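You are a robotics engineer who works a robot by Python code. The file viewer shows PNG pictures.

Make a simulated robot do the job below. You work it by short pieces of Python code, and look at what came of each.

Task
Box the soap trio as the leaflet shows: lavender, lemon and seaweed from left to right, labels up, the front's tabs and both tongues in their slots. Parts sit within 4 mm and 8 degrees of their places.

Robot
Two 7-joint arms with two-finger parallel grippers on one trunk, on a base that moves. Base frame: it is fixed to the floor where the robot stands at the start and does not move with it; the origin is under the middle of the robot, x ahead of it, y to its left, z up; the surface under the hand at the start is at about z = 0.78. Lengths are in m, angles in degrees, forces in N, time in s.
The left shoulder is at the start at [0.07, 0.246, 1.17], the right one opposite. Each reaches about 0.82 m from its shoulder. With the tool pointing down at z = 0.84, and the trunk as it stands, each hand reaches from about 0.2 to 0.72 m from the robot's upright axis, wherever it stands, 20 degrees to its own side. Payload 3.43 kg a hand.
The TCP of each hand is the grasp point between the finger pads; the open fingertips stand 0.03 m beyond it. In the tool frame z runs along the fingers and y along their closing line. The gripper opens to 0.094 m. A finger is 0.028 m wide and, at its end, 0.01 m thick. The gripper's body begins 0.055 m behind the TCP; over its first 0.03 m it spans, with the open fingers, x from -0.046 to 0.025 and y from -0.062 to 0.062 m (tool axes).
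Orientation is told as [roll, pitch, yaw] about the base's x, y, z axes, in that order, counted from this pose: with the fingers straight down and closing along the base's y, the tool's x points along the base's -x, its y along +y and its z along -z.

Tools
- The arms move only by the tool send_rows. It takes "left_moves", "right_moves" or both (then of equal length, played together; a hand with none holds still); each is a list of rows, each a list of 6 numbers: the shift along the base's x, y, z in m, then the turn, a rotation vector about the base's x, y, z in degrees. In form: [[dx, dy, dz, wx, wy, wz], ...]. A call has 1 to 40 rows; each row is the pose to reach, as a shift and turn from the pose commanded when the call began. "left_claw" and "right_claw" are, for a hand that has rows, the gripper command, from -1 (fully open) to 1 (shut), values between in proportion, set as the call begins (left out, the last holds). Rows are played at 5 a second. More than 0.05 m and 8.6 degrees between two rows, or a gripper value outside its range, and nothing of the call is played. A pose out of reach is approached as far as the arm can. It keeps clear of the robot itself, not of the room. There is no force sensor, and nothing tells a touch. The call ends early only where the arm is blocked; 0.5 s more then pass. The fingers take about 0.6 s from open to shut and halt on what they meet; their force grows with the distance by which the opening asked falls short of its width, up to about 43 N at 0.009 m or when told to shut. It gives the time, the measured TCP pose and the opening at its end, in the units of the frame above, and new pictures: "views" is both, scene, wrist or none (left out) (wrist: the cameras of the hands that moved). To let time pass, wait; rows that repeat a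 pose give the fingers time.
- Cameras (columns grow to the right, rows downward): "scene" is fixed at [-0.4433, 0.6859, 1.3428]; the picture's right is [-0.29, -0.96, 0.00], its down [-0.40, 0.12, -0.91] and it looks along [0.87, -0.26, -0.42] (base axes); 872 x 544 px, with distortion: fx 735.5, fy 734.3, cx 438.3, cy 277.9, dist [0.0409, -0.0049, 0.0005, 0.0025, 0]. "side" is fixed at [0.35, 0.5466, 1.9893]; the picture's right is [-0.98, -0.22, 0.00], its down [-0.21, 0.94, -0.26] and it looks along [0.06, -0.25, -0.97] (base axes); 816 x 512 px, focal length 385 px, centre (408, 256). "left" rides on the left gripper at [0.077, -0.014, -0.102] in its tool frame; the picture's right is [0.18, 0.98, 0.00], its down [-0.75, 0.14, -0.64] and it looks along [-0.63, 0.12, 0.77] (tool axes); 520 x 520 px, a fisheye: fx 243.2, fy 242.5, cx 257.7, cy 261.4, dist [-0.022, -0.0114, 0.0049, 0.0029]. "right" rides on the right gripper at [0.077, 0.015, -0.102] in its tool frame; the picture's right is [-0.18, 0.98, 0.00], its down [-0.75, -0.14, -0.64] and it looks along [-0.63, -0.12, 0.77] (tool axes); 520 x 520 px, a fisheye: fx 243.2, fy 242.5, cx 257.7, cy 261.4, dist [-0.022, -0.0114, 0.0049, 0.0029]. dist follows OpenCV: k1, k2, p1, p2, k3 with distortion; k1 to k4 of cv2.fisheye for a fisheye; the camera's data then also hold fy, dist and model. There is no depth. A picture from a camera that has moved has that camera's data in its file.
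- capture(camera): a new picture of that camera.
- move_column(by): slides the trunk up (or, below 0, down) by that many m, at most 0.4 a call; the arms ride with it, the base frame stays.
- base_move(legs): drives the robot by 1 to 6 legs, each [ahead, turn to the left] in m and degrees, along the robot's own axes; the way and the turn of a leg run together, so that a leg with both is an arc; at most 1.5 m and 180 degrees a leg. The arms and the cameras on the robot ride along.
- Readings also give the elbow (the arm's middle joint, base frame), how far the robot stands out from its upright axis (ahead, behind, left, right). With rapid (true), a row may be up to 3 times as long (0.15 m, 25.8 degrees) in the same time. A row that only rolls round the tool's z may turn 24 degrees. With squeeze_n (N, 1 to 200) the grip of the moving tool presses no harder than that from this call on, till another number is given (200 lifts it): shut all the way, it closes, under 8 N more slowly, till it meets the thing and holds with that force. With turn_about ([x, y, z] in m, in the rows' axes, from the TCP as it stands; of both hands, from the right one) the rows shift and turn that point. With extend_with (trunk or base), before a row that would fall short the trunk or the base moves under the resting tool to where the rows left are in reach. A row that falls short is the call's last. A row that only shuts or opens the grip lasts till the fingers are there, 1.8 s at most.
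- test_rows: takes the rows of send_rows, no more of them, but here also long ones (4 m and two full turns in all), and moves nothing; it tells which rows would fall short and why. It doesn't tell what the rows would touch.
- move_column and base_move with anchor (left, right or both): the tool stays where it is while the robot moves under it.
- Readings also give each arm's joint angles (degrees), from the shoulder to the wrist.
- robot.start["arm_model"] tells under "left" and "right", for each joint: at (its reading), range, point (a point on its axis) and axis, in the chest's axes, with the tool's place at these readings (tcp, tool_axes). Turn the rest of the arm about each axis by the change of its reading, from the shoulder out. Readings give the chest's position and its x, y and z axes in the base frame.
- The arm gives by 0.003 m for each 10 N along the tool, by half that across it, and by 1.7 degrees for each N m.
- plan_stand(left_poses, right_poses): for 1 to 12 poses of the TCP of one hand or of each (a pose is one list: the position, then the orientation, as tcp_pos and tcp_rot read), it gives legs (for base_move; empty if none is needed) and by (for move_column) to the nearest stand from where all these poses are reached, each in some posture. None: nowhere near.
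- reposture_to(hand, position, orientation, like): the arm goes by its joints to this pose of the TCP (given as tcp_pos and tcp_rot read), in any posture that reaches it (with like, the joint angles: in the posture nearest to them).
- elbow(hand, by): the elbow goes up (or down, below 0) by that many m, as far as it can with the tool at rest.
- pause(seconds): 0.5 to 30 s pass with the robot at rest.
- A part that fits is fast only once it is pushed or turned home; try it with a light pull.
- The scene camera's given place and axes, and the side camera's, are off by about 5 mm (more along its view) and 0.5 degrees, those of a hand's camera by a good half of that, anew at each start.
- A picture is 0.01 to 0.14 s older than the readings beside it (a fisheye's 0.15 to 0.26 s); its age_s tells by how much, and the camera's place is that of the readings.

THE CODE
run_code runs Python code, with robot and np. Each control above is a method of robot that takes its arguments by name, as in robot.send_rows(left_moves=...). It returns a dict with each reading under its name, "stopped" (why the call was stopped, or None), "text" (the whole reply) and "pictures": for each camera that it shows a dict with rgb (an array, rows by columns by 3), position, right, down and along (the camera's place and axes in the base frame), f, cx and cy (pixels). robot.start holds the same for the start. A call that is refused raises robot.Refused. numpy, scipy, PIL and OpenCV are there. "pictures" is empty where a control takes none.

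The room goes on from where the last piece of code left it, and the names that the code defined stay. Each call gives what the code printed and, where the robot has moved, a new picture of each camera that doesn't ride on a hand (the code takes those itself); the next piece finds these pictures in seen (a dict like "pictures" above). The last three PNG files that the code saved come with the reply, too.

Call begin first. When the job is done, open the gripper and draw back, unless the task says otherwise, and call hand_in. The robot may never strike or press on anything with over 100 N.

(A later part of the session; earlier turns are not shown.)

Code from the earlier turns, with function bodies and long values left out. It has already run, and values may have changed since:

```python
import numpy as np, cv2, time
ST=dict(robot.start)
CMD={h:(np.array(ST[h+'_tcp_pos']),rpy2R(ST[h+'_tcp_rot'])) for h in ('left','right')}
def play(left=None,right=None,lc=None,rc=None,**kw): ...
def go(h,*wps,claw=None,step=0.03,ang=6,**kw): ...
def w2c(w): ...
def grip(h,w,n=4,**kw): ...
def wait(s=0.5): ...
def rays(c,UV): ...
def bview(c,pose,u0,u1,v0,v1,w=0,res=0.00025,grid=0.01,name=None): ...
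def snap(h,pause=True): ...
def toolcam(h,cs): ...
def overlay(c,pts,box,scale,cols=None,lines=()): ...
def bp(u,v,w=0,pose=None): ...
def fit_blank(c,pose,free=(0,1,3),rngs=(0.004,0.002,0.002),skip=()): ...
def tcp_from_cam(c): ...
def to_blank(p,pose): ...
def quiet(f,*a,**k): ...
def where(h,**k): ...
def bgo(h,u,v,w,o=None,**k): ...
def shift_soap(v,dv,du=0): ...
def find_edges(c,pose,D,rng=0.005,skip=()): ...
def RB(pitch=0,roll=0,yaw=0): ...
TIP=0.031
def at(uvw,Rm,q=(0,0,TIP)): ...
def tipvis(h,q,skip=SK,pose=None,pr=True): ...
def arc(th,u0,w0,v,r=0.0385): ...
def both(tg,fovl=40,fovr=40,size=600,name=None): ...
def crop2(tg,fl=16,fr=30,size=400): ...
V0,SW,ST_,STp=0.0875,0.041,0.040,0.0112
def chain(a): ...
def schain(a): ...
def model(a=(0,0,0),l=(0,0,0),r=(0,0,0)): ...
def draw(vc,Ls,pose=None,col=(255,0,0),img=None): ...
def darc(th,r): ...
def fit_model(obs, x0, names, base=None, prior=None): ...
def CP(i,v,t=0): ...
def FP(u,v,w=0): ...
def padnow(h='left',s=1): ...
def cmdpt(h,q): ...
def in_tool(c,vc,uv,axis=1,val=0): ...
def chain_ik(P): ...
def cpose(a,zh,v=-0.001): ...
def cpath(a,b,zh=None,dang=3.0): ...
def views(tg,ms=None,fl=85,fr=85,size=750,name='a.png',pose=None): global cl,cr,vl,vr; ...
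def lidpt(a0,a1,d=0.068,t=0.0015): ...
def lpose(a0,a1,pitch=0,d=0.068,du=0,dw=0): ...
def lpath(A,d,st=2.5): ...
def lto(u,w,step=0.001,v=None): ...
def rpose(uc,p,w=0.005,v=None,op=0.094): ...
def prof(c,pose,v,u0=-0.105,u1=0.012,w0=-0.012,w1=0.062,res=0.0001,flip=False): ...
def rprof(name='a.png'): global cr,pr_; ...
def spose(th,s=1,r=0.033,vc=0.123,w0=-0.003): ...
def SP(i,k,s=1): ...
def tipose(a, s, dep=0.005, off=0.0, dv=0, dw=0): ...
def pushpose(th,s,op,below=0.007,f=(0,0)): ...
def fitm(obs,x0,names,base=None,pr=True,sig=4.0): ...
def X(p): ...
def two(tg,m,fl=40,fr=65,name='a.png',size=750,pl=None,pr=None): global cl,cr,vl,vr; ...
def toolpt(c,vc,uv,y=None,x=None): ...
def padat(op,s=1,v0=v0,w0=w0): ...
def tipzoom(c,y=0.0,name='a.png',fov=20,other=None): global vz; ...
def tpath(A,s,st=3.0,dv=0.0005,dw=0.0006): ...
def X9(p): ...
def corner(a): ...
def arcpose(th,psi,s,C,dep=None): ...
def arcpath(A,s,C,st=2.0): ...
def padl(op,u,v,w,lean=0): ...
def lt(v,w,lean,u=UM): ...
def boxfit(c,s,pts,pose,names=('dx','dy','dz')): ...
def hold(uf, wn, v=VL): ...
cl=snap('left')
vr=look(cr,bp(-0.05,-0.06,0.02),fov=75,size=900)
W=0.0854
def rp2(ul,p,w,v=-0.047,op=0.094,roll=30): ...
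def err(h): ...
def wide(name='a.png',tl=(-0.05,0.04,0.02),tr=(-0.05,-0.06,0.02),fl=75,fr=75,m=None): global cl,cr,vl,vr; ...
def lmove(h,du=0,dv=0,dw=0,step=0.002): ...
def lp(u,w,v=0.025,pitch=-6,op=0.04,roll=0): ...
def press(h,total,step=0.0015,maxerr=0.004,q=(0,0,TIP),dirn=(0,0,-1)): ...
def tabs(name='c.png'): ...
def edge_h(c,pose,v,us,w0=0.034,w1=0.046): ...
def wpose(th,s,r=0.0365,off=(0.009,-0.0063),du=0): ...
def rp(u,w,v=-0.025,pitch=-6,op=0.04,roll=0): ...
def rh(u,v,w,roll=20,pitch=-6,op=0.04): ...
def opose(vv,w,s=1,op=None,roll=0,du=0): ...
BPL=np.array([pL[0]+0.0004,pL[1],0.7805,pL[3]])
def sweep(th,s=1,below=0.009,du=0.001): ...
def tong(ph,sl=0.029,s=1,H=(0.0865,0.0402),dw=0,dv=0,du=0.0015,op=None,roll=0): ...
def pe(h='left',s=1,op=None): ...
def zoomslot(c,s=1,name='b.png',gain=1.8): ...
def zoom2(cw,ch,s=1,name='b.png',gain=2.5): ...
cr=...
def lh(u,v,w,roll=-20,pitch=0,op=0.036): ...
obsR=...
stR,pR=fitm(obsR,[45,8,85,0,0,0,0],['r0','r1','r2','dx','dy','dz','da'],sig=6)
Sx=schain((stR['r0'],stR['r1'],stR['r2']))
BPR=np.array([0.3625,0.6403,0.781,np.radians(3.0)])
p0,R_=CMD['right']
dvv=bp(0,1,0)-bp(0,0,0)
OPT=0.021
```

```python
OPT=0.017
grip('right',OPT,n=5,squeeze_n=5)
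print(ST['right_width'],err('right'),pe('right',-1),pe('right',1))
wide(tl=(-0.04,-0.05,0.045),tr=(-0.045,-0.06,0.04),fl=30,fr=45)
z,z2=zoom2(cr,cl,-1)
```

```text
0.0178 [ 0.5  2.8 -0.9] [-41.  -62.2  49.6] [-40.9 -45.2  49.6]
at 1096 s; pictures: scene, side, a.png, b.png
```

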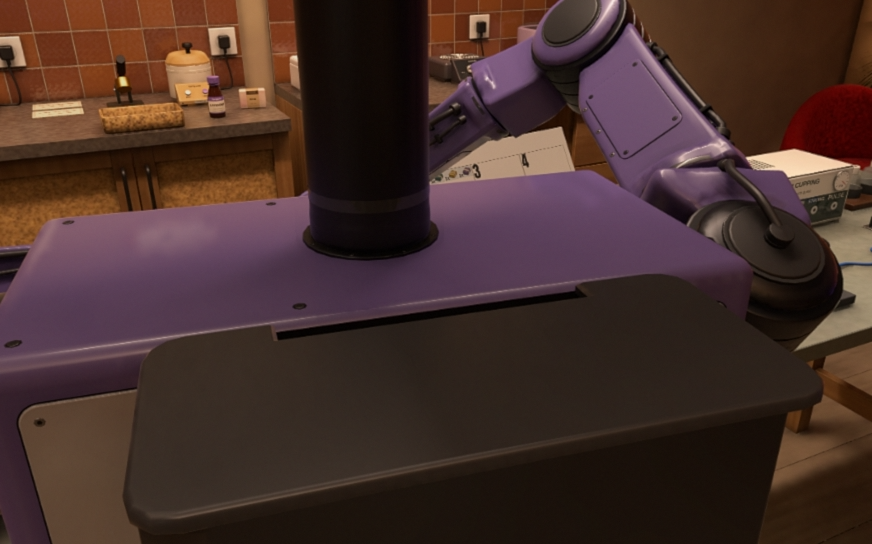

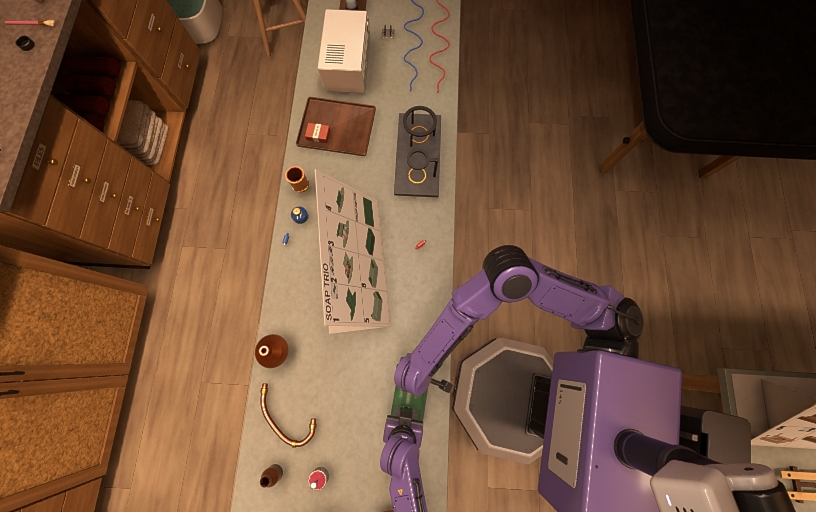

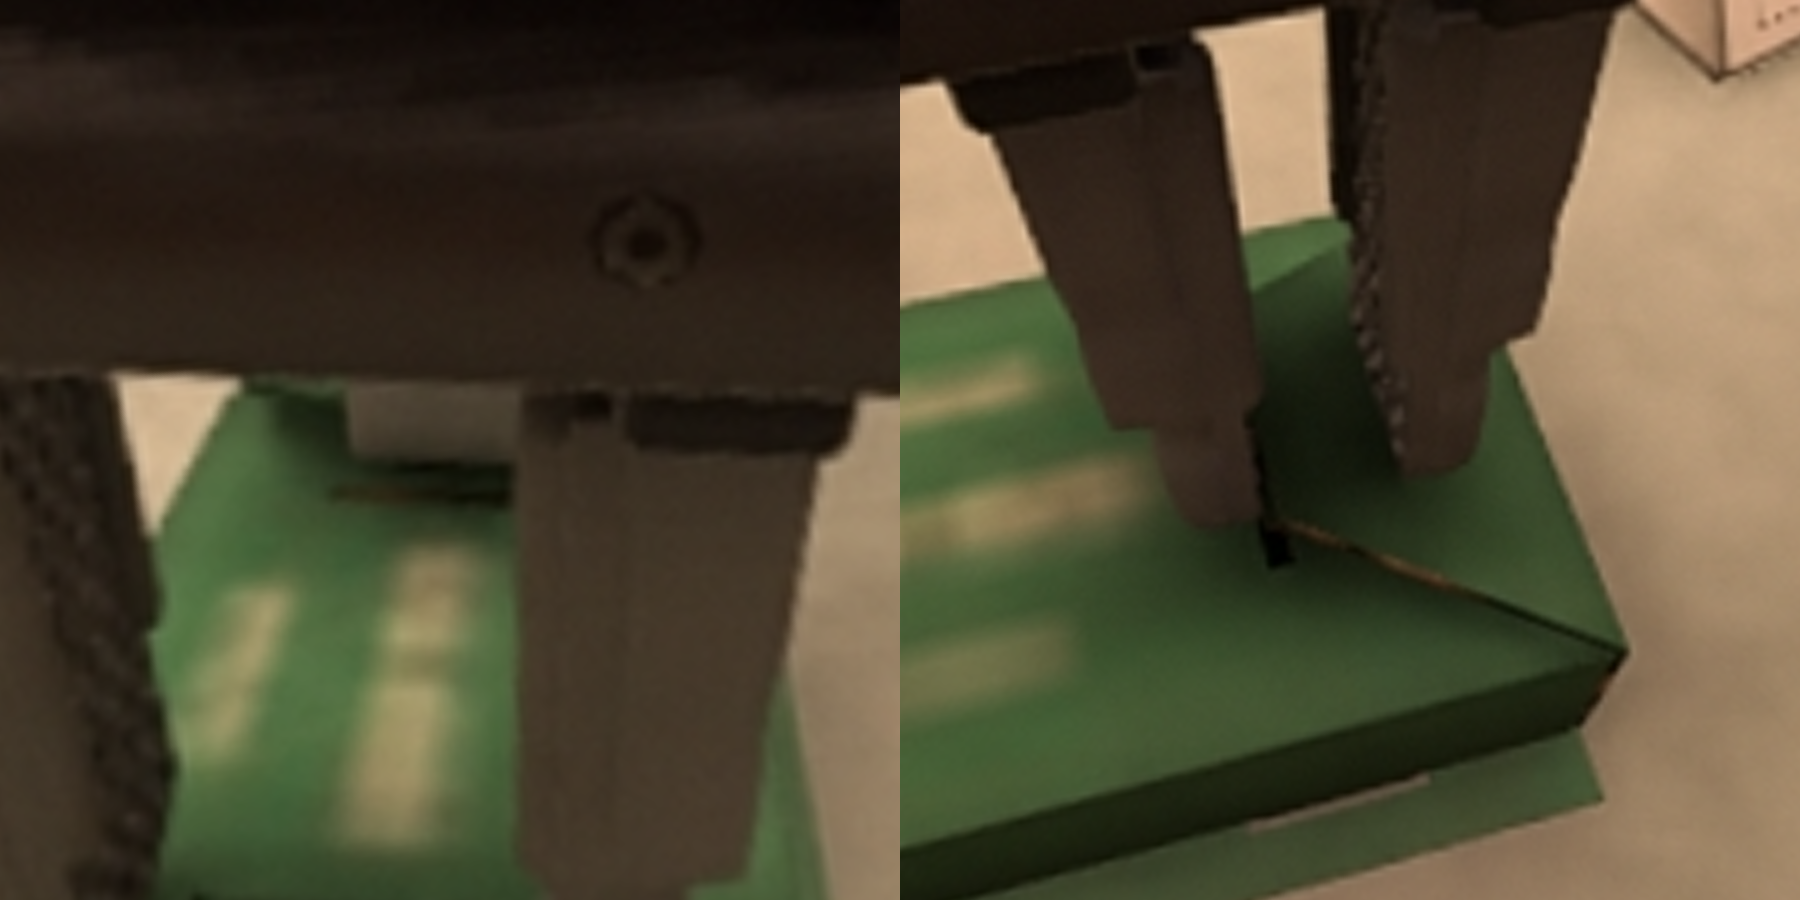

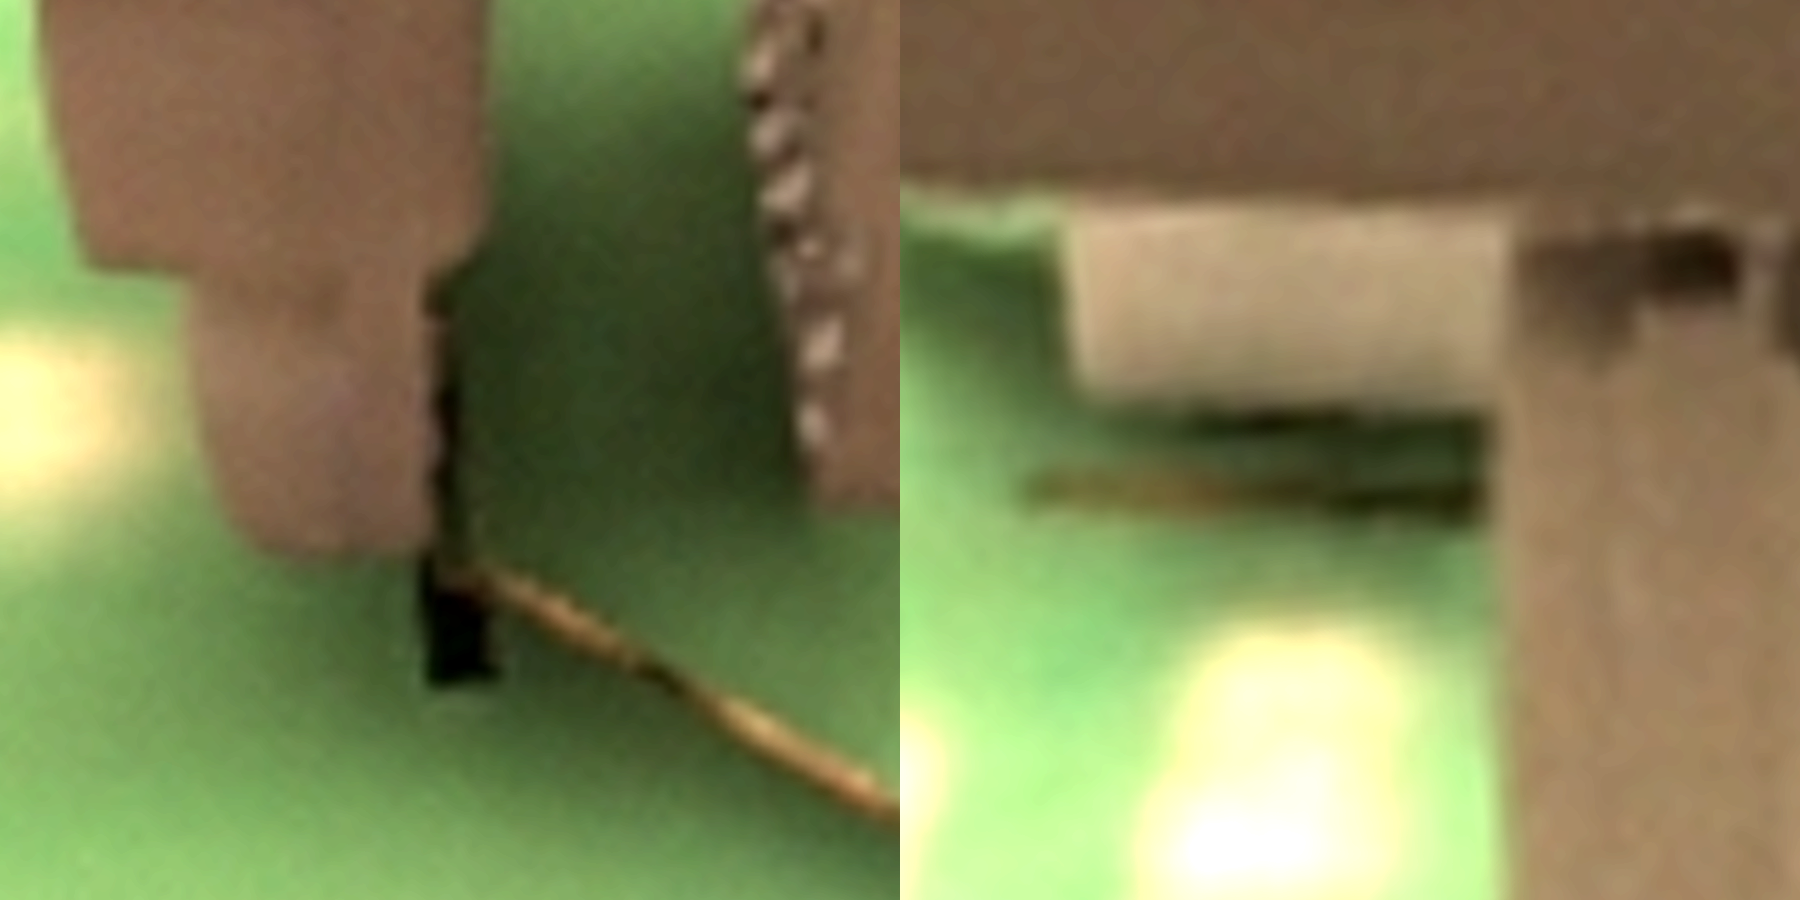

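```python
press('right',0.003,step=0.001,q=(0,-OPT/2,TIP),maxerr=0.003)
wide(tl=(-0.04,-0.05,0.045),tr=(-0.045,-0.06,0.04),fl=30,fr=45)
z,z2=zoom2(cr,cl,-1)
```

```text
cmd [-41.4 -64.8  49.5] meas [-41.  -62.2  49.5]
cmd [-41.4 -64.8  48.5] meas [-41.6 -62.7  48.1]
cmd [-41.4 -64.8  47.5] meas [-41.8 -62.2  46.9]
at 1098 s; pictures: scene, side, a.png, b.png
```

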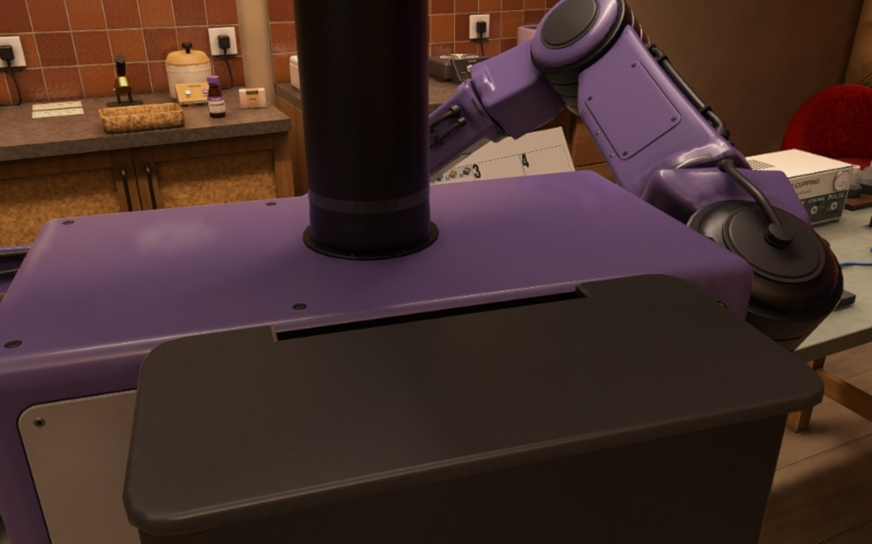

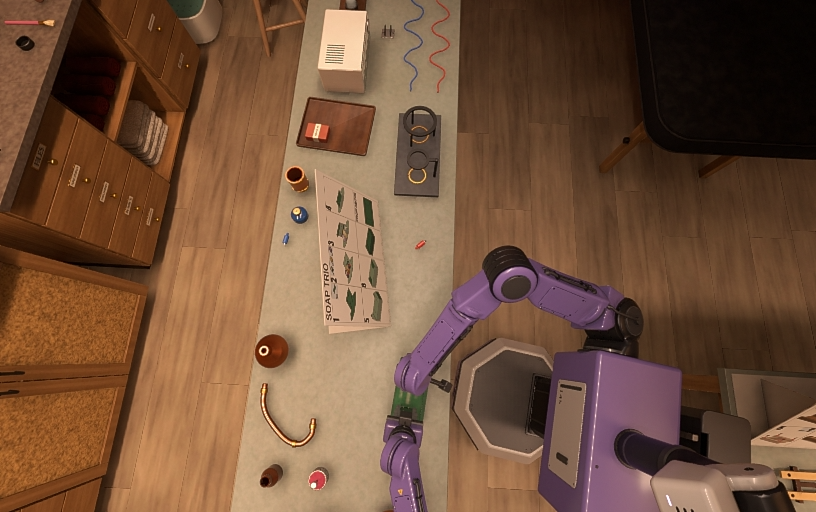

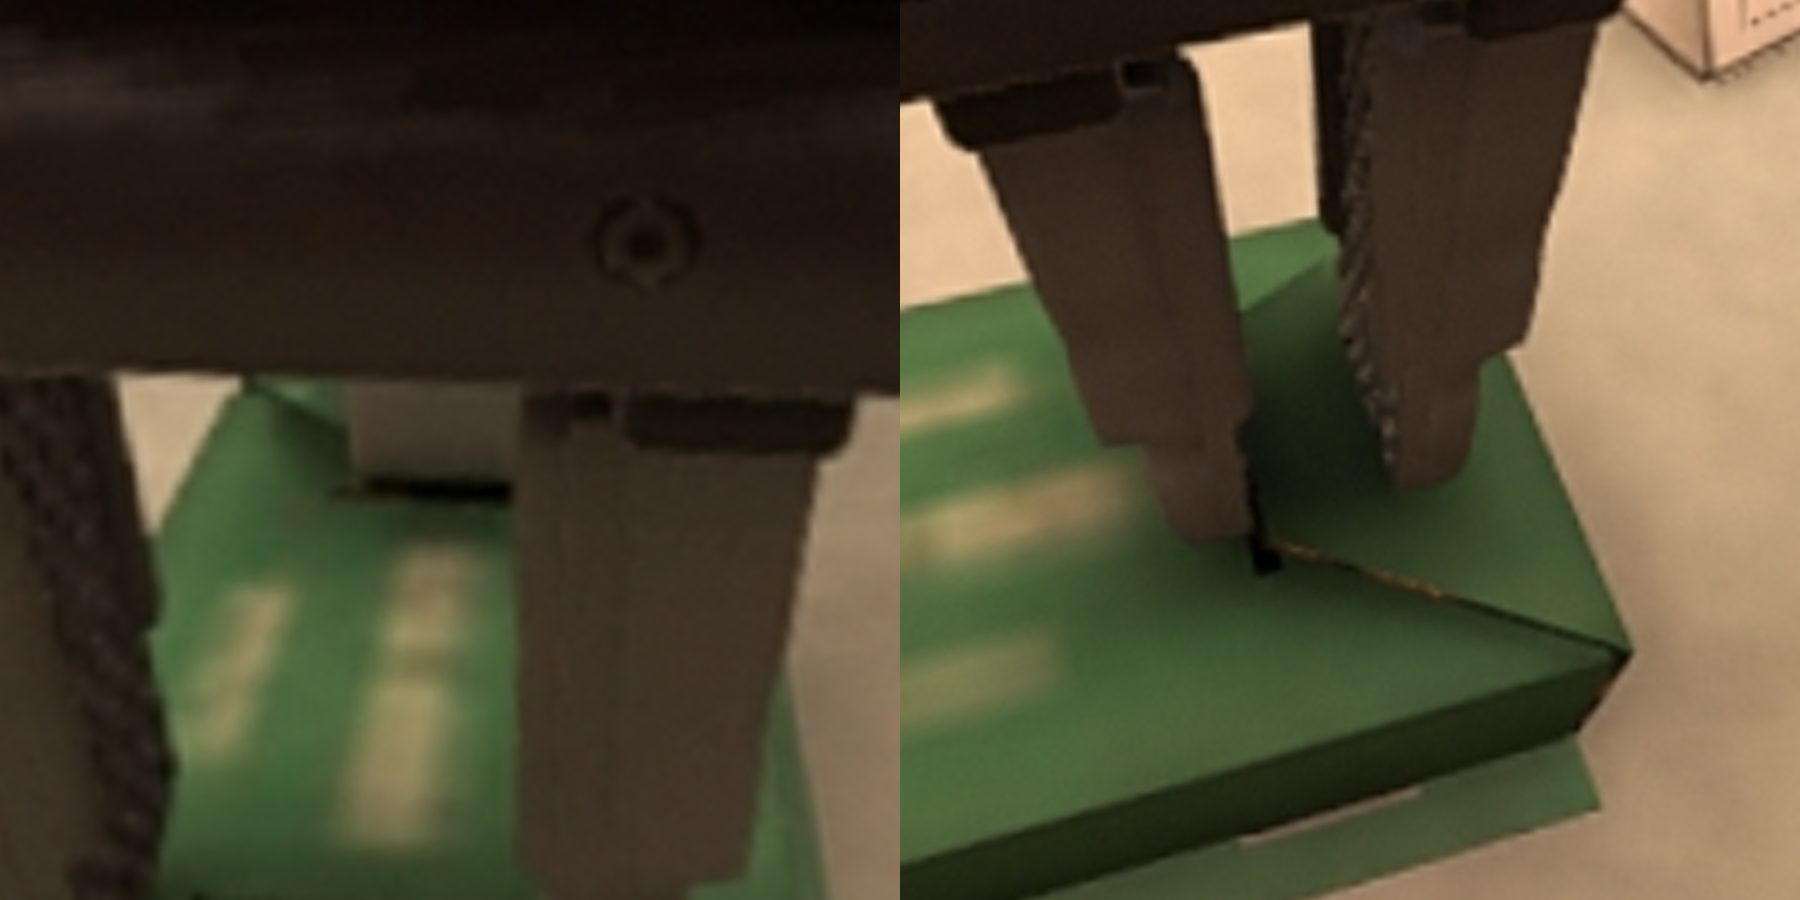

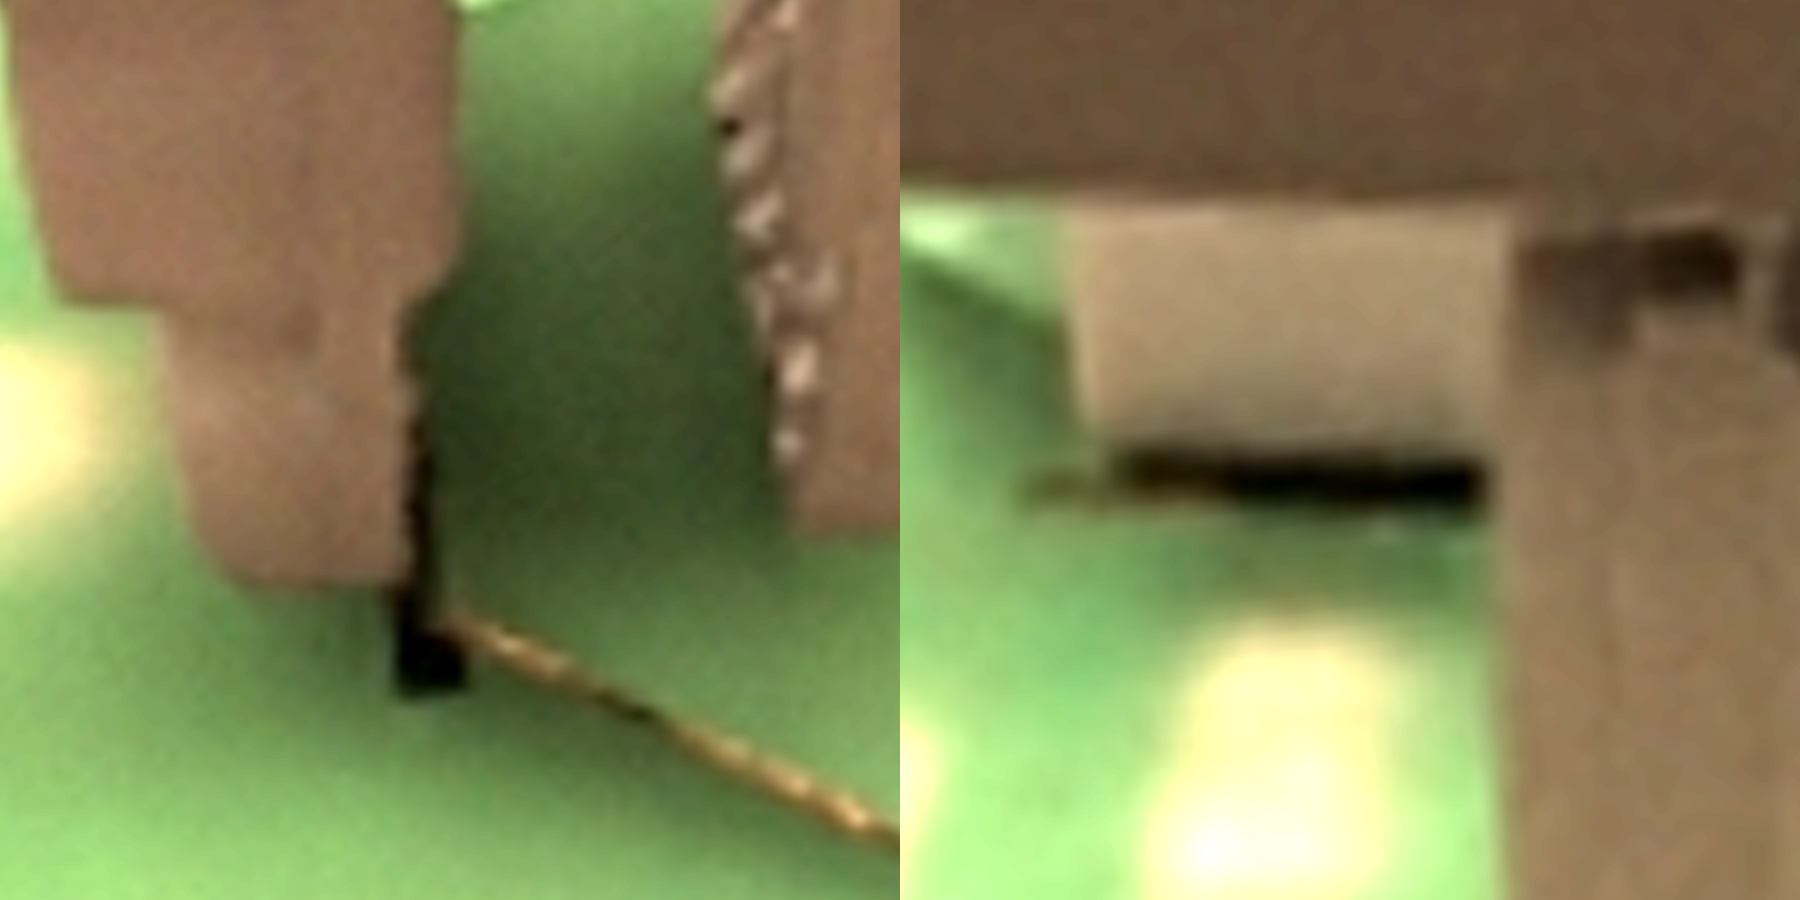

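```python
press('right',0.004,step=0.001,q=(0,-OPT/2,TIP),maxerr=0.0025)
wide(tl=(-0.04,-0.05,0.045),tr=(-0.045,-0.06,0.04),fl=30,fr=45)
z,z2=zoom2(cr,cl,-1)
```

```text
cmd [-41.4 -64.8  46.5] meas [-41.7 -62.3  46.7]
cmd [-41.4 -64.8  45.5] meas [-41.4 -62.2  44.7]
cmd [-41.4 -64.8  44.5] meas [-41.4 -62.5  44.4]
cmd [-41.4 -64.8  43.5] meas [-40.8 -62.8  43.5]
at 1101 s; pictures: scene, side, a.png, b.png
```

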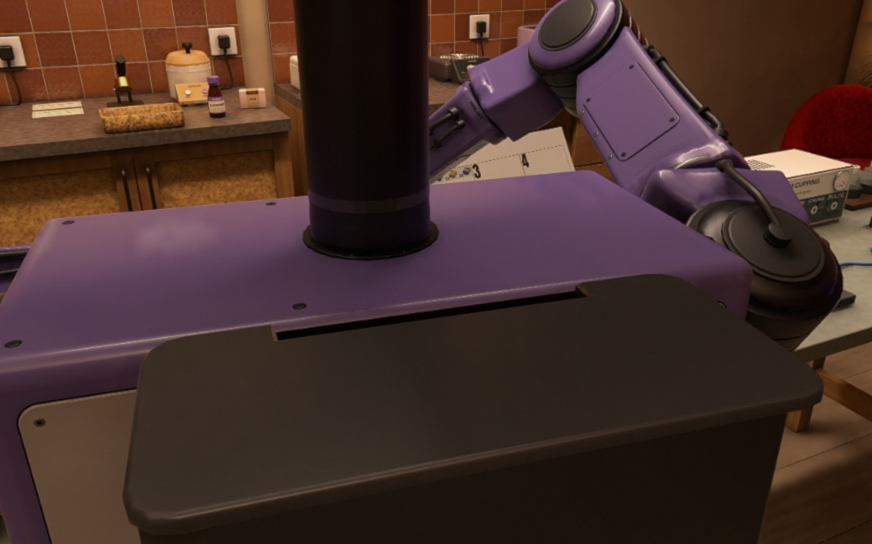

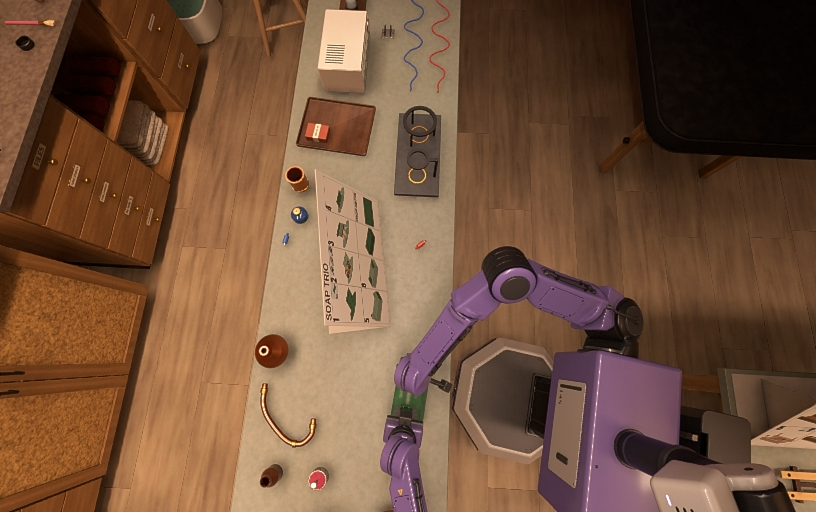

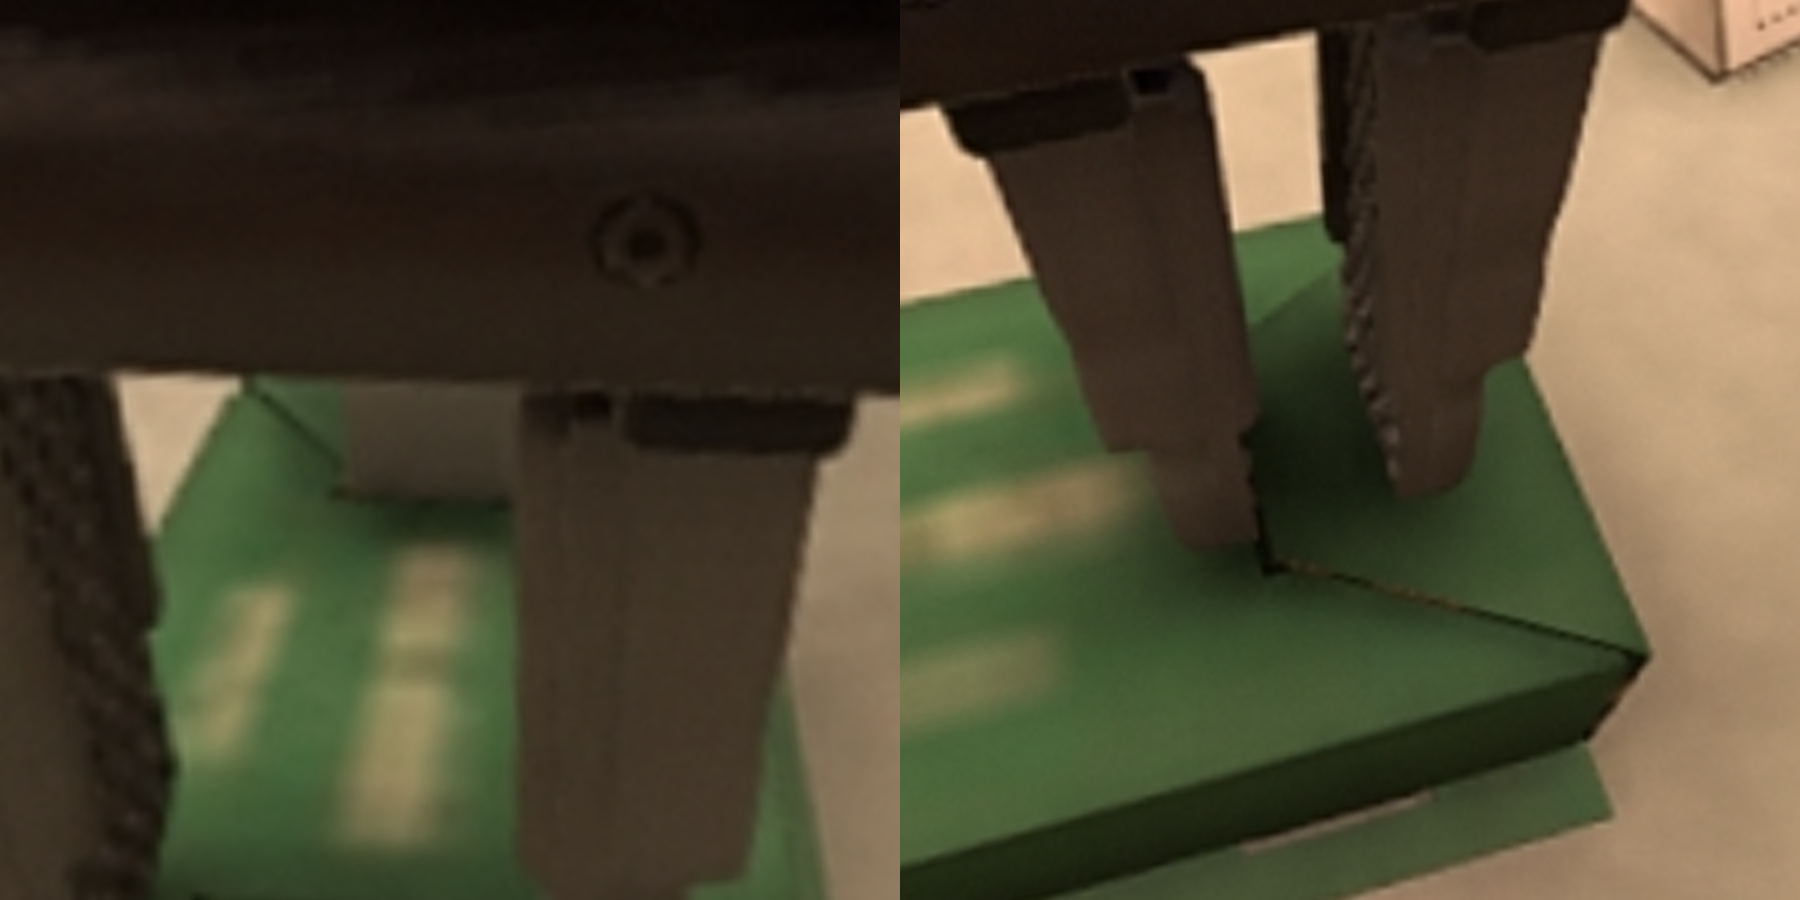

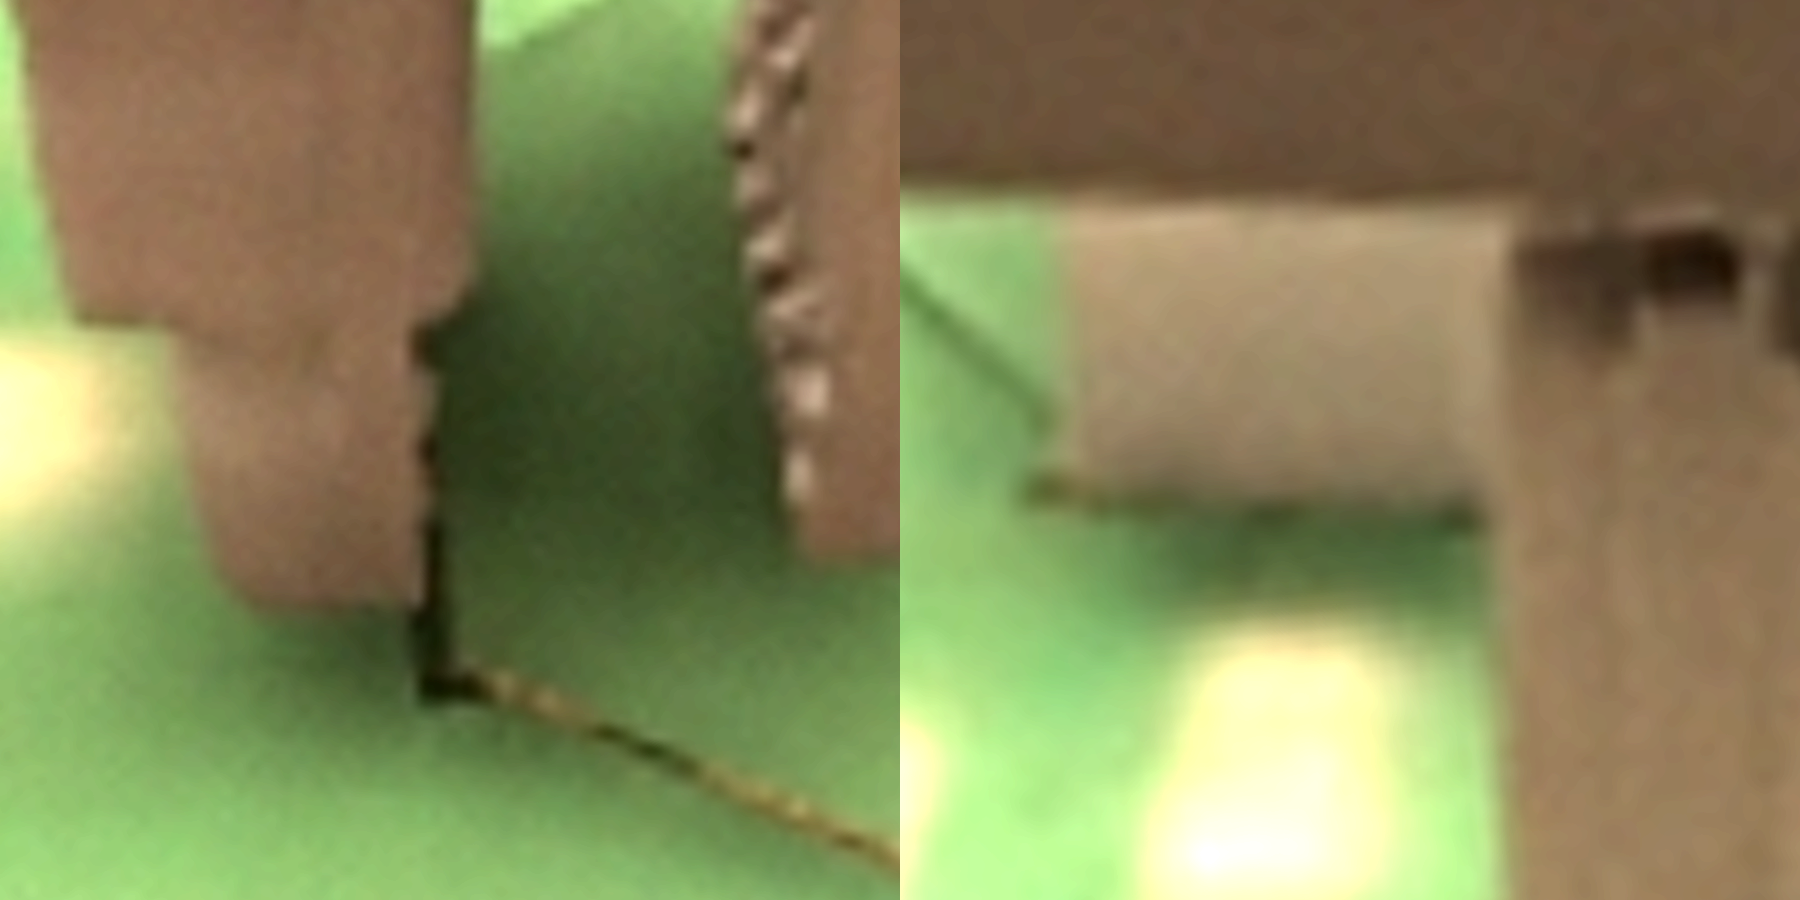

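```python
p0,R_=CMD['right']; dvv=bp(0,1,0)-bp(0,0,0)
OPT=0.026
play(right=[(p0+dvv*0.008*k/4,R_) for k in (1,2,3,4,4,4)],rc=w2c(OPT),squeeze_n=20)
print(ST['right_width'],err('right'),pe('right',-1))
press('right',0.009,step=0.001,q=(0,-OPT/2,TIP),maxerr=0.004)
wide(tl=(-0.04,-0.05,0.045),tr=(-0.045,-0.06,0.04),fl=30,fr=45)
z,z2=zoom2(cr,cl,-1)
```

```text
0.0259 [ 0.6  1.8 -1.5] [-41.  -59.7  42.1]
cmd [-41.4 -61.3  42.5] meas [-41.  -59.6  42. ]
cmd [-41.4 -61.3  41.5] meas [-41.  -59.6  41.8]
cmd [-41.4 -61.3  40.5] meas [-41.  -59.6  41.8]
cmd [-41.4 -61.3  39.5] meas [-41.5 -59.9  40.7]
cmd [-41.4 -61.3  38.5] meas [-41.4 -59.9  40.3]
cmd [-41.4 -61.3  37.5] meas [-40.7 -61.3  40.6]
cmd [-41.4 -61.3  36.5] meas [-40.6 -61.1  40.7]
cmd [-41.4 -61.3  35.5] meas [-40.6 -61.1  40.6]
contact
at 1106 s; pictures: scene, side, a.png, b.png
```

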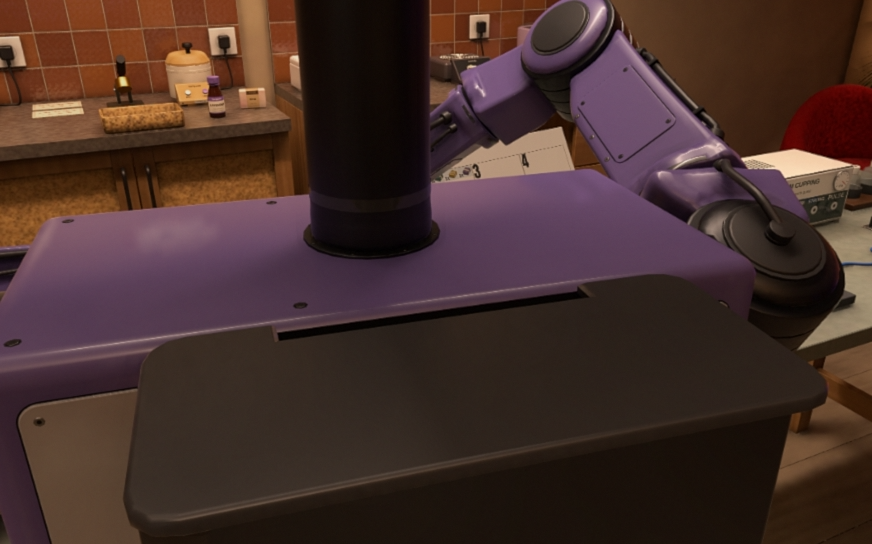

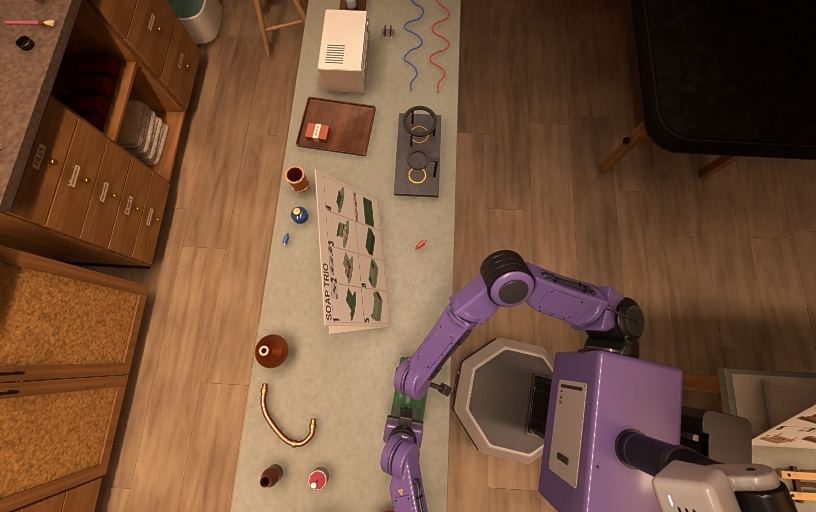

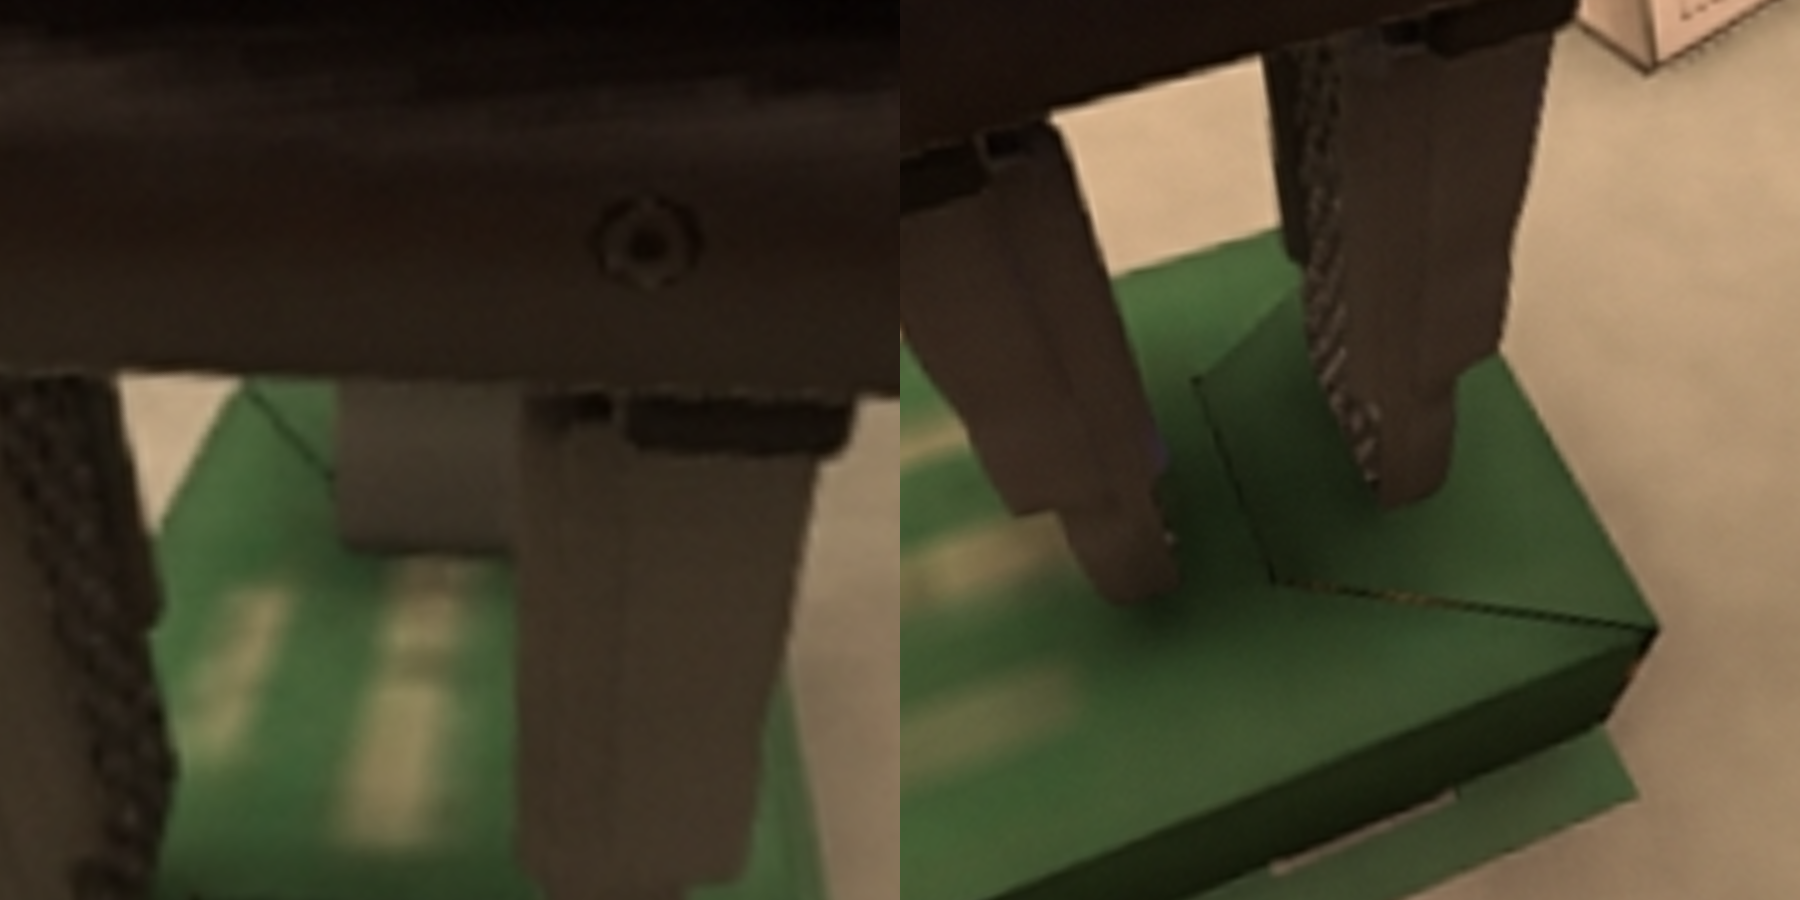

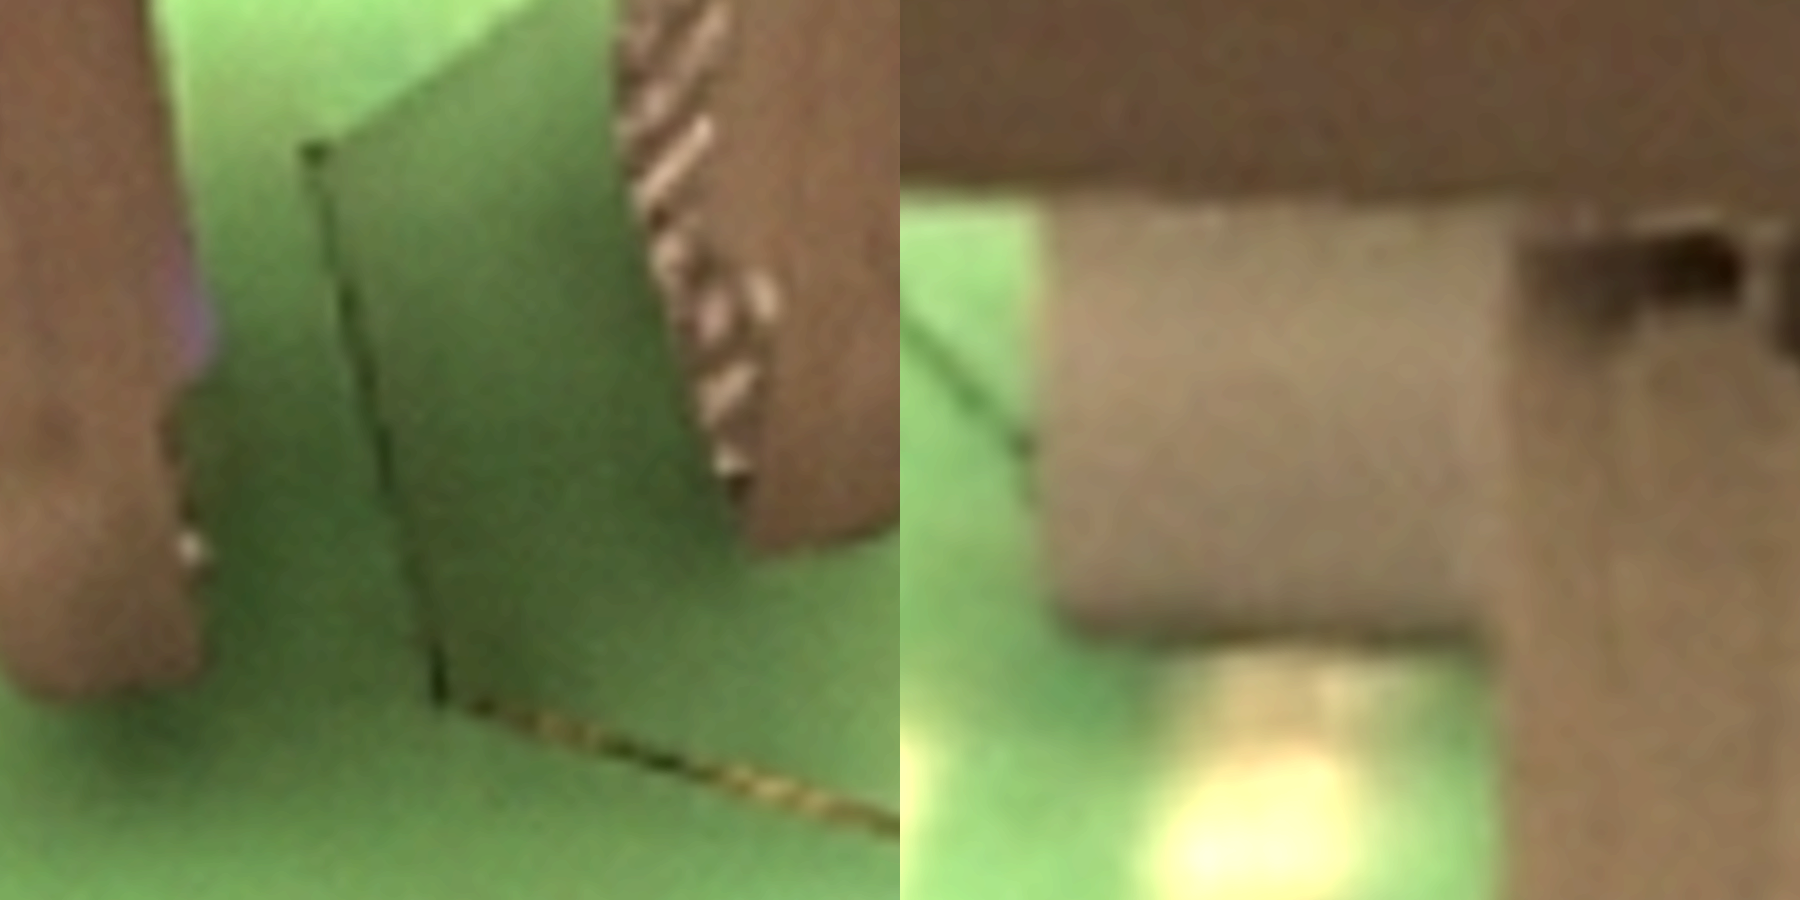

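```python
wait(3)
BP=BPR; lmove('right',dw=0.012,step=0.001); lmove('right',dw=0.028,step=0.004)
wide(tl=(-0.04,-0.05,0.045),tr=(-0.045,-0.04,0.04),fl=30,fr=55,name='b.png')
BP=BPL; lmove('left',dw=0.010,step=0.001); lmove('left',dw=0.025,step=0.004)
wait(2)
BP=BPR
wide(tl=(-0.04,0.02,0.04),tr=(-0.045,0.0,0.03),fl=60,fr=75)
```

```text
at 1121 s; pictures: scene, side, b.png, a.png
```

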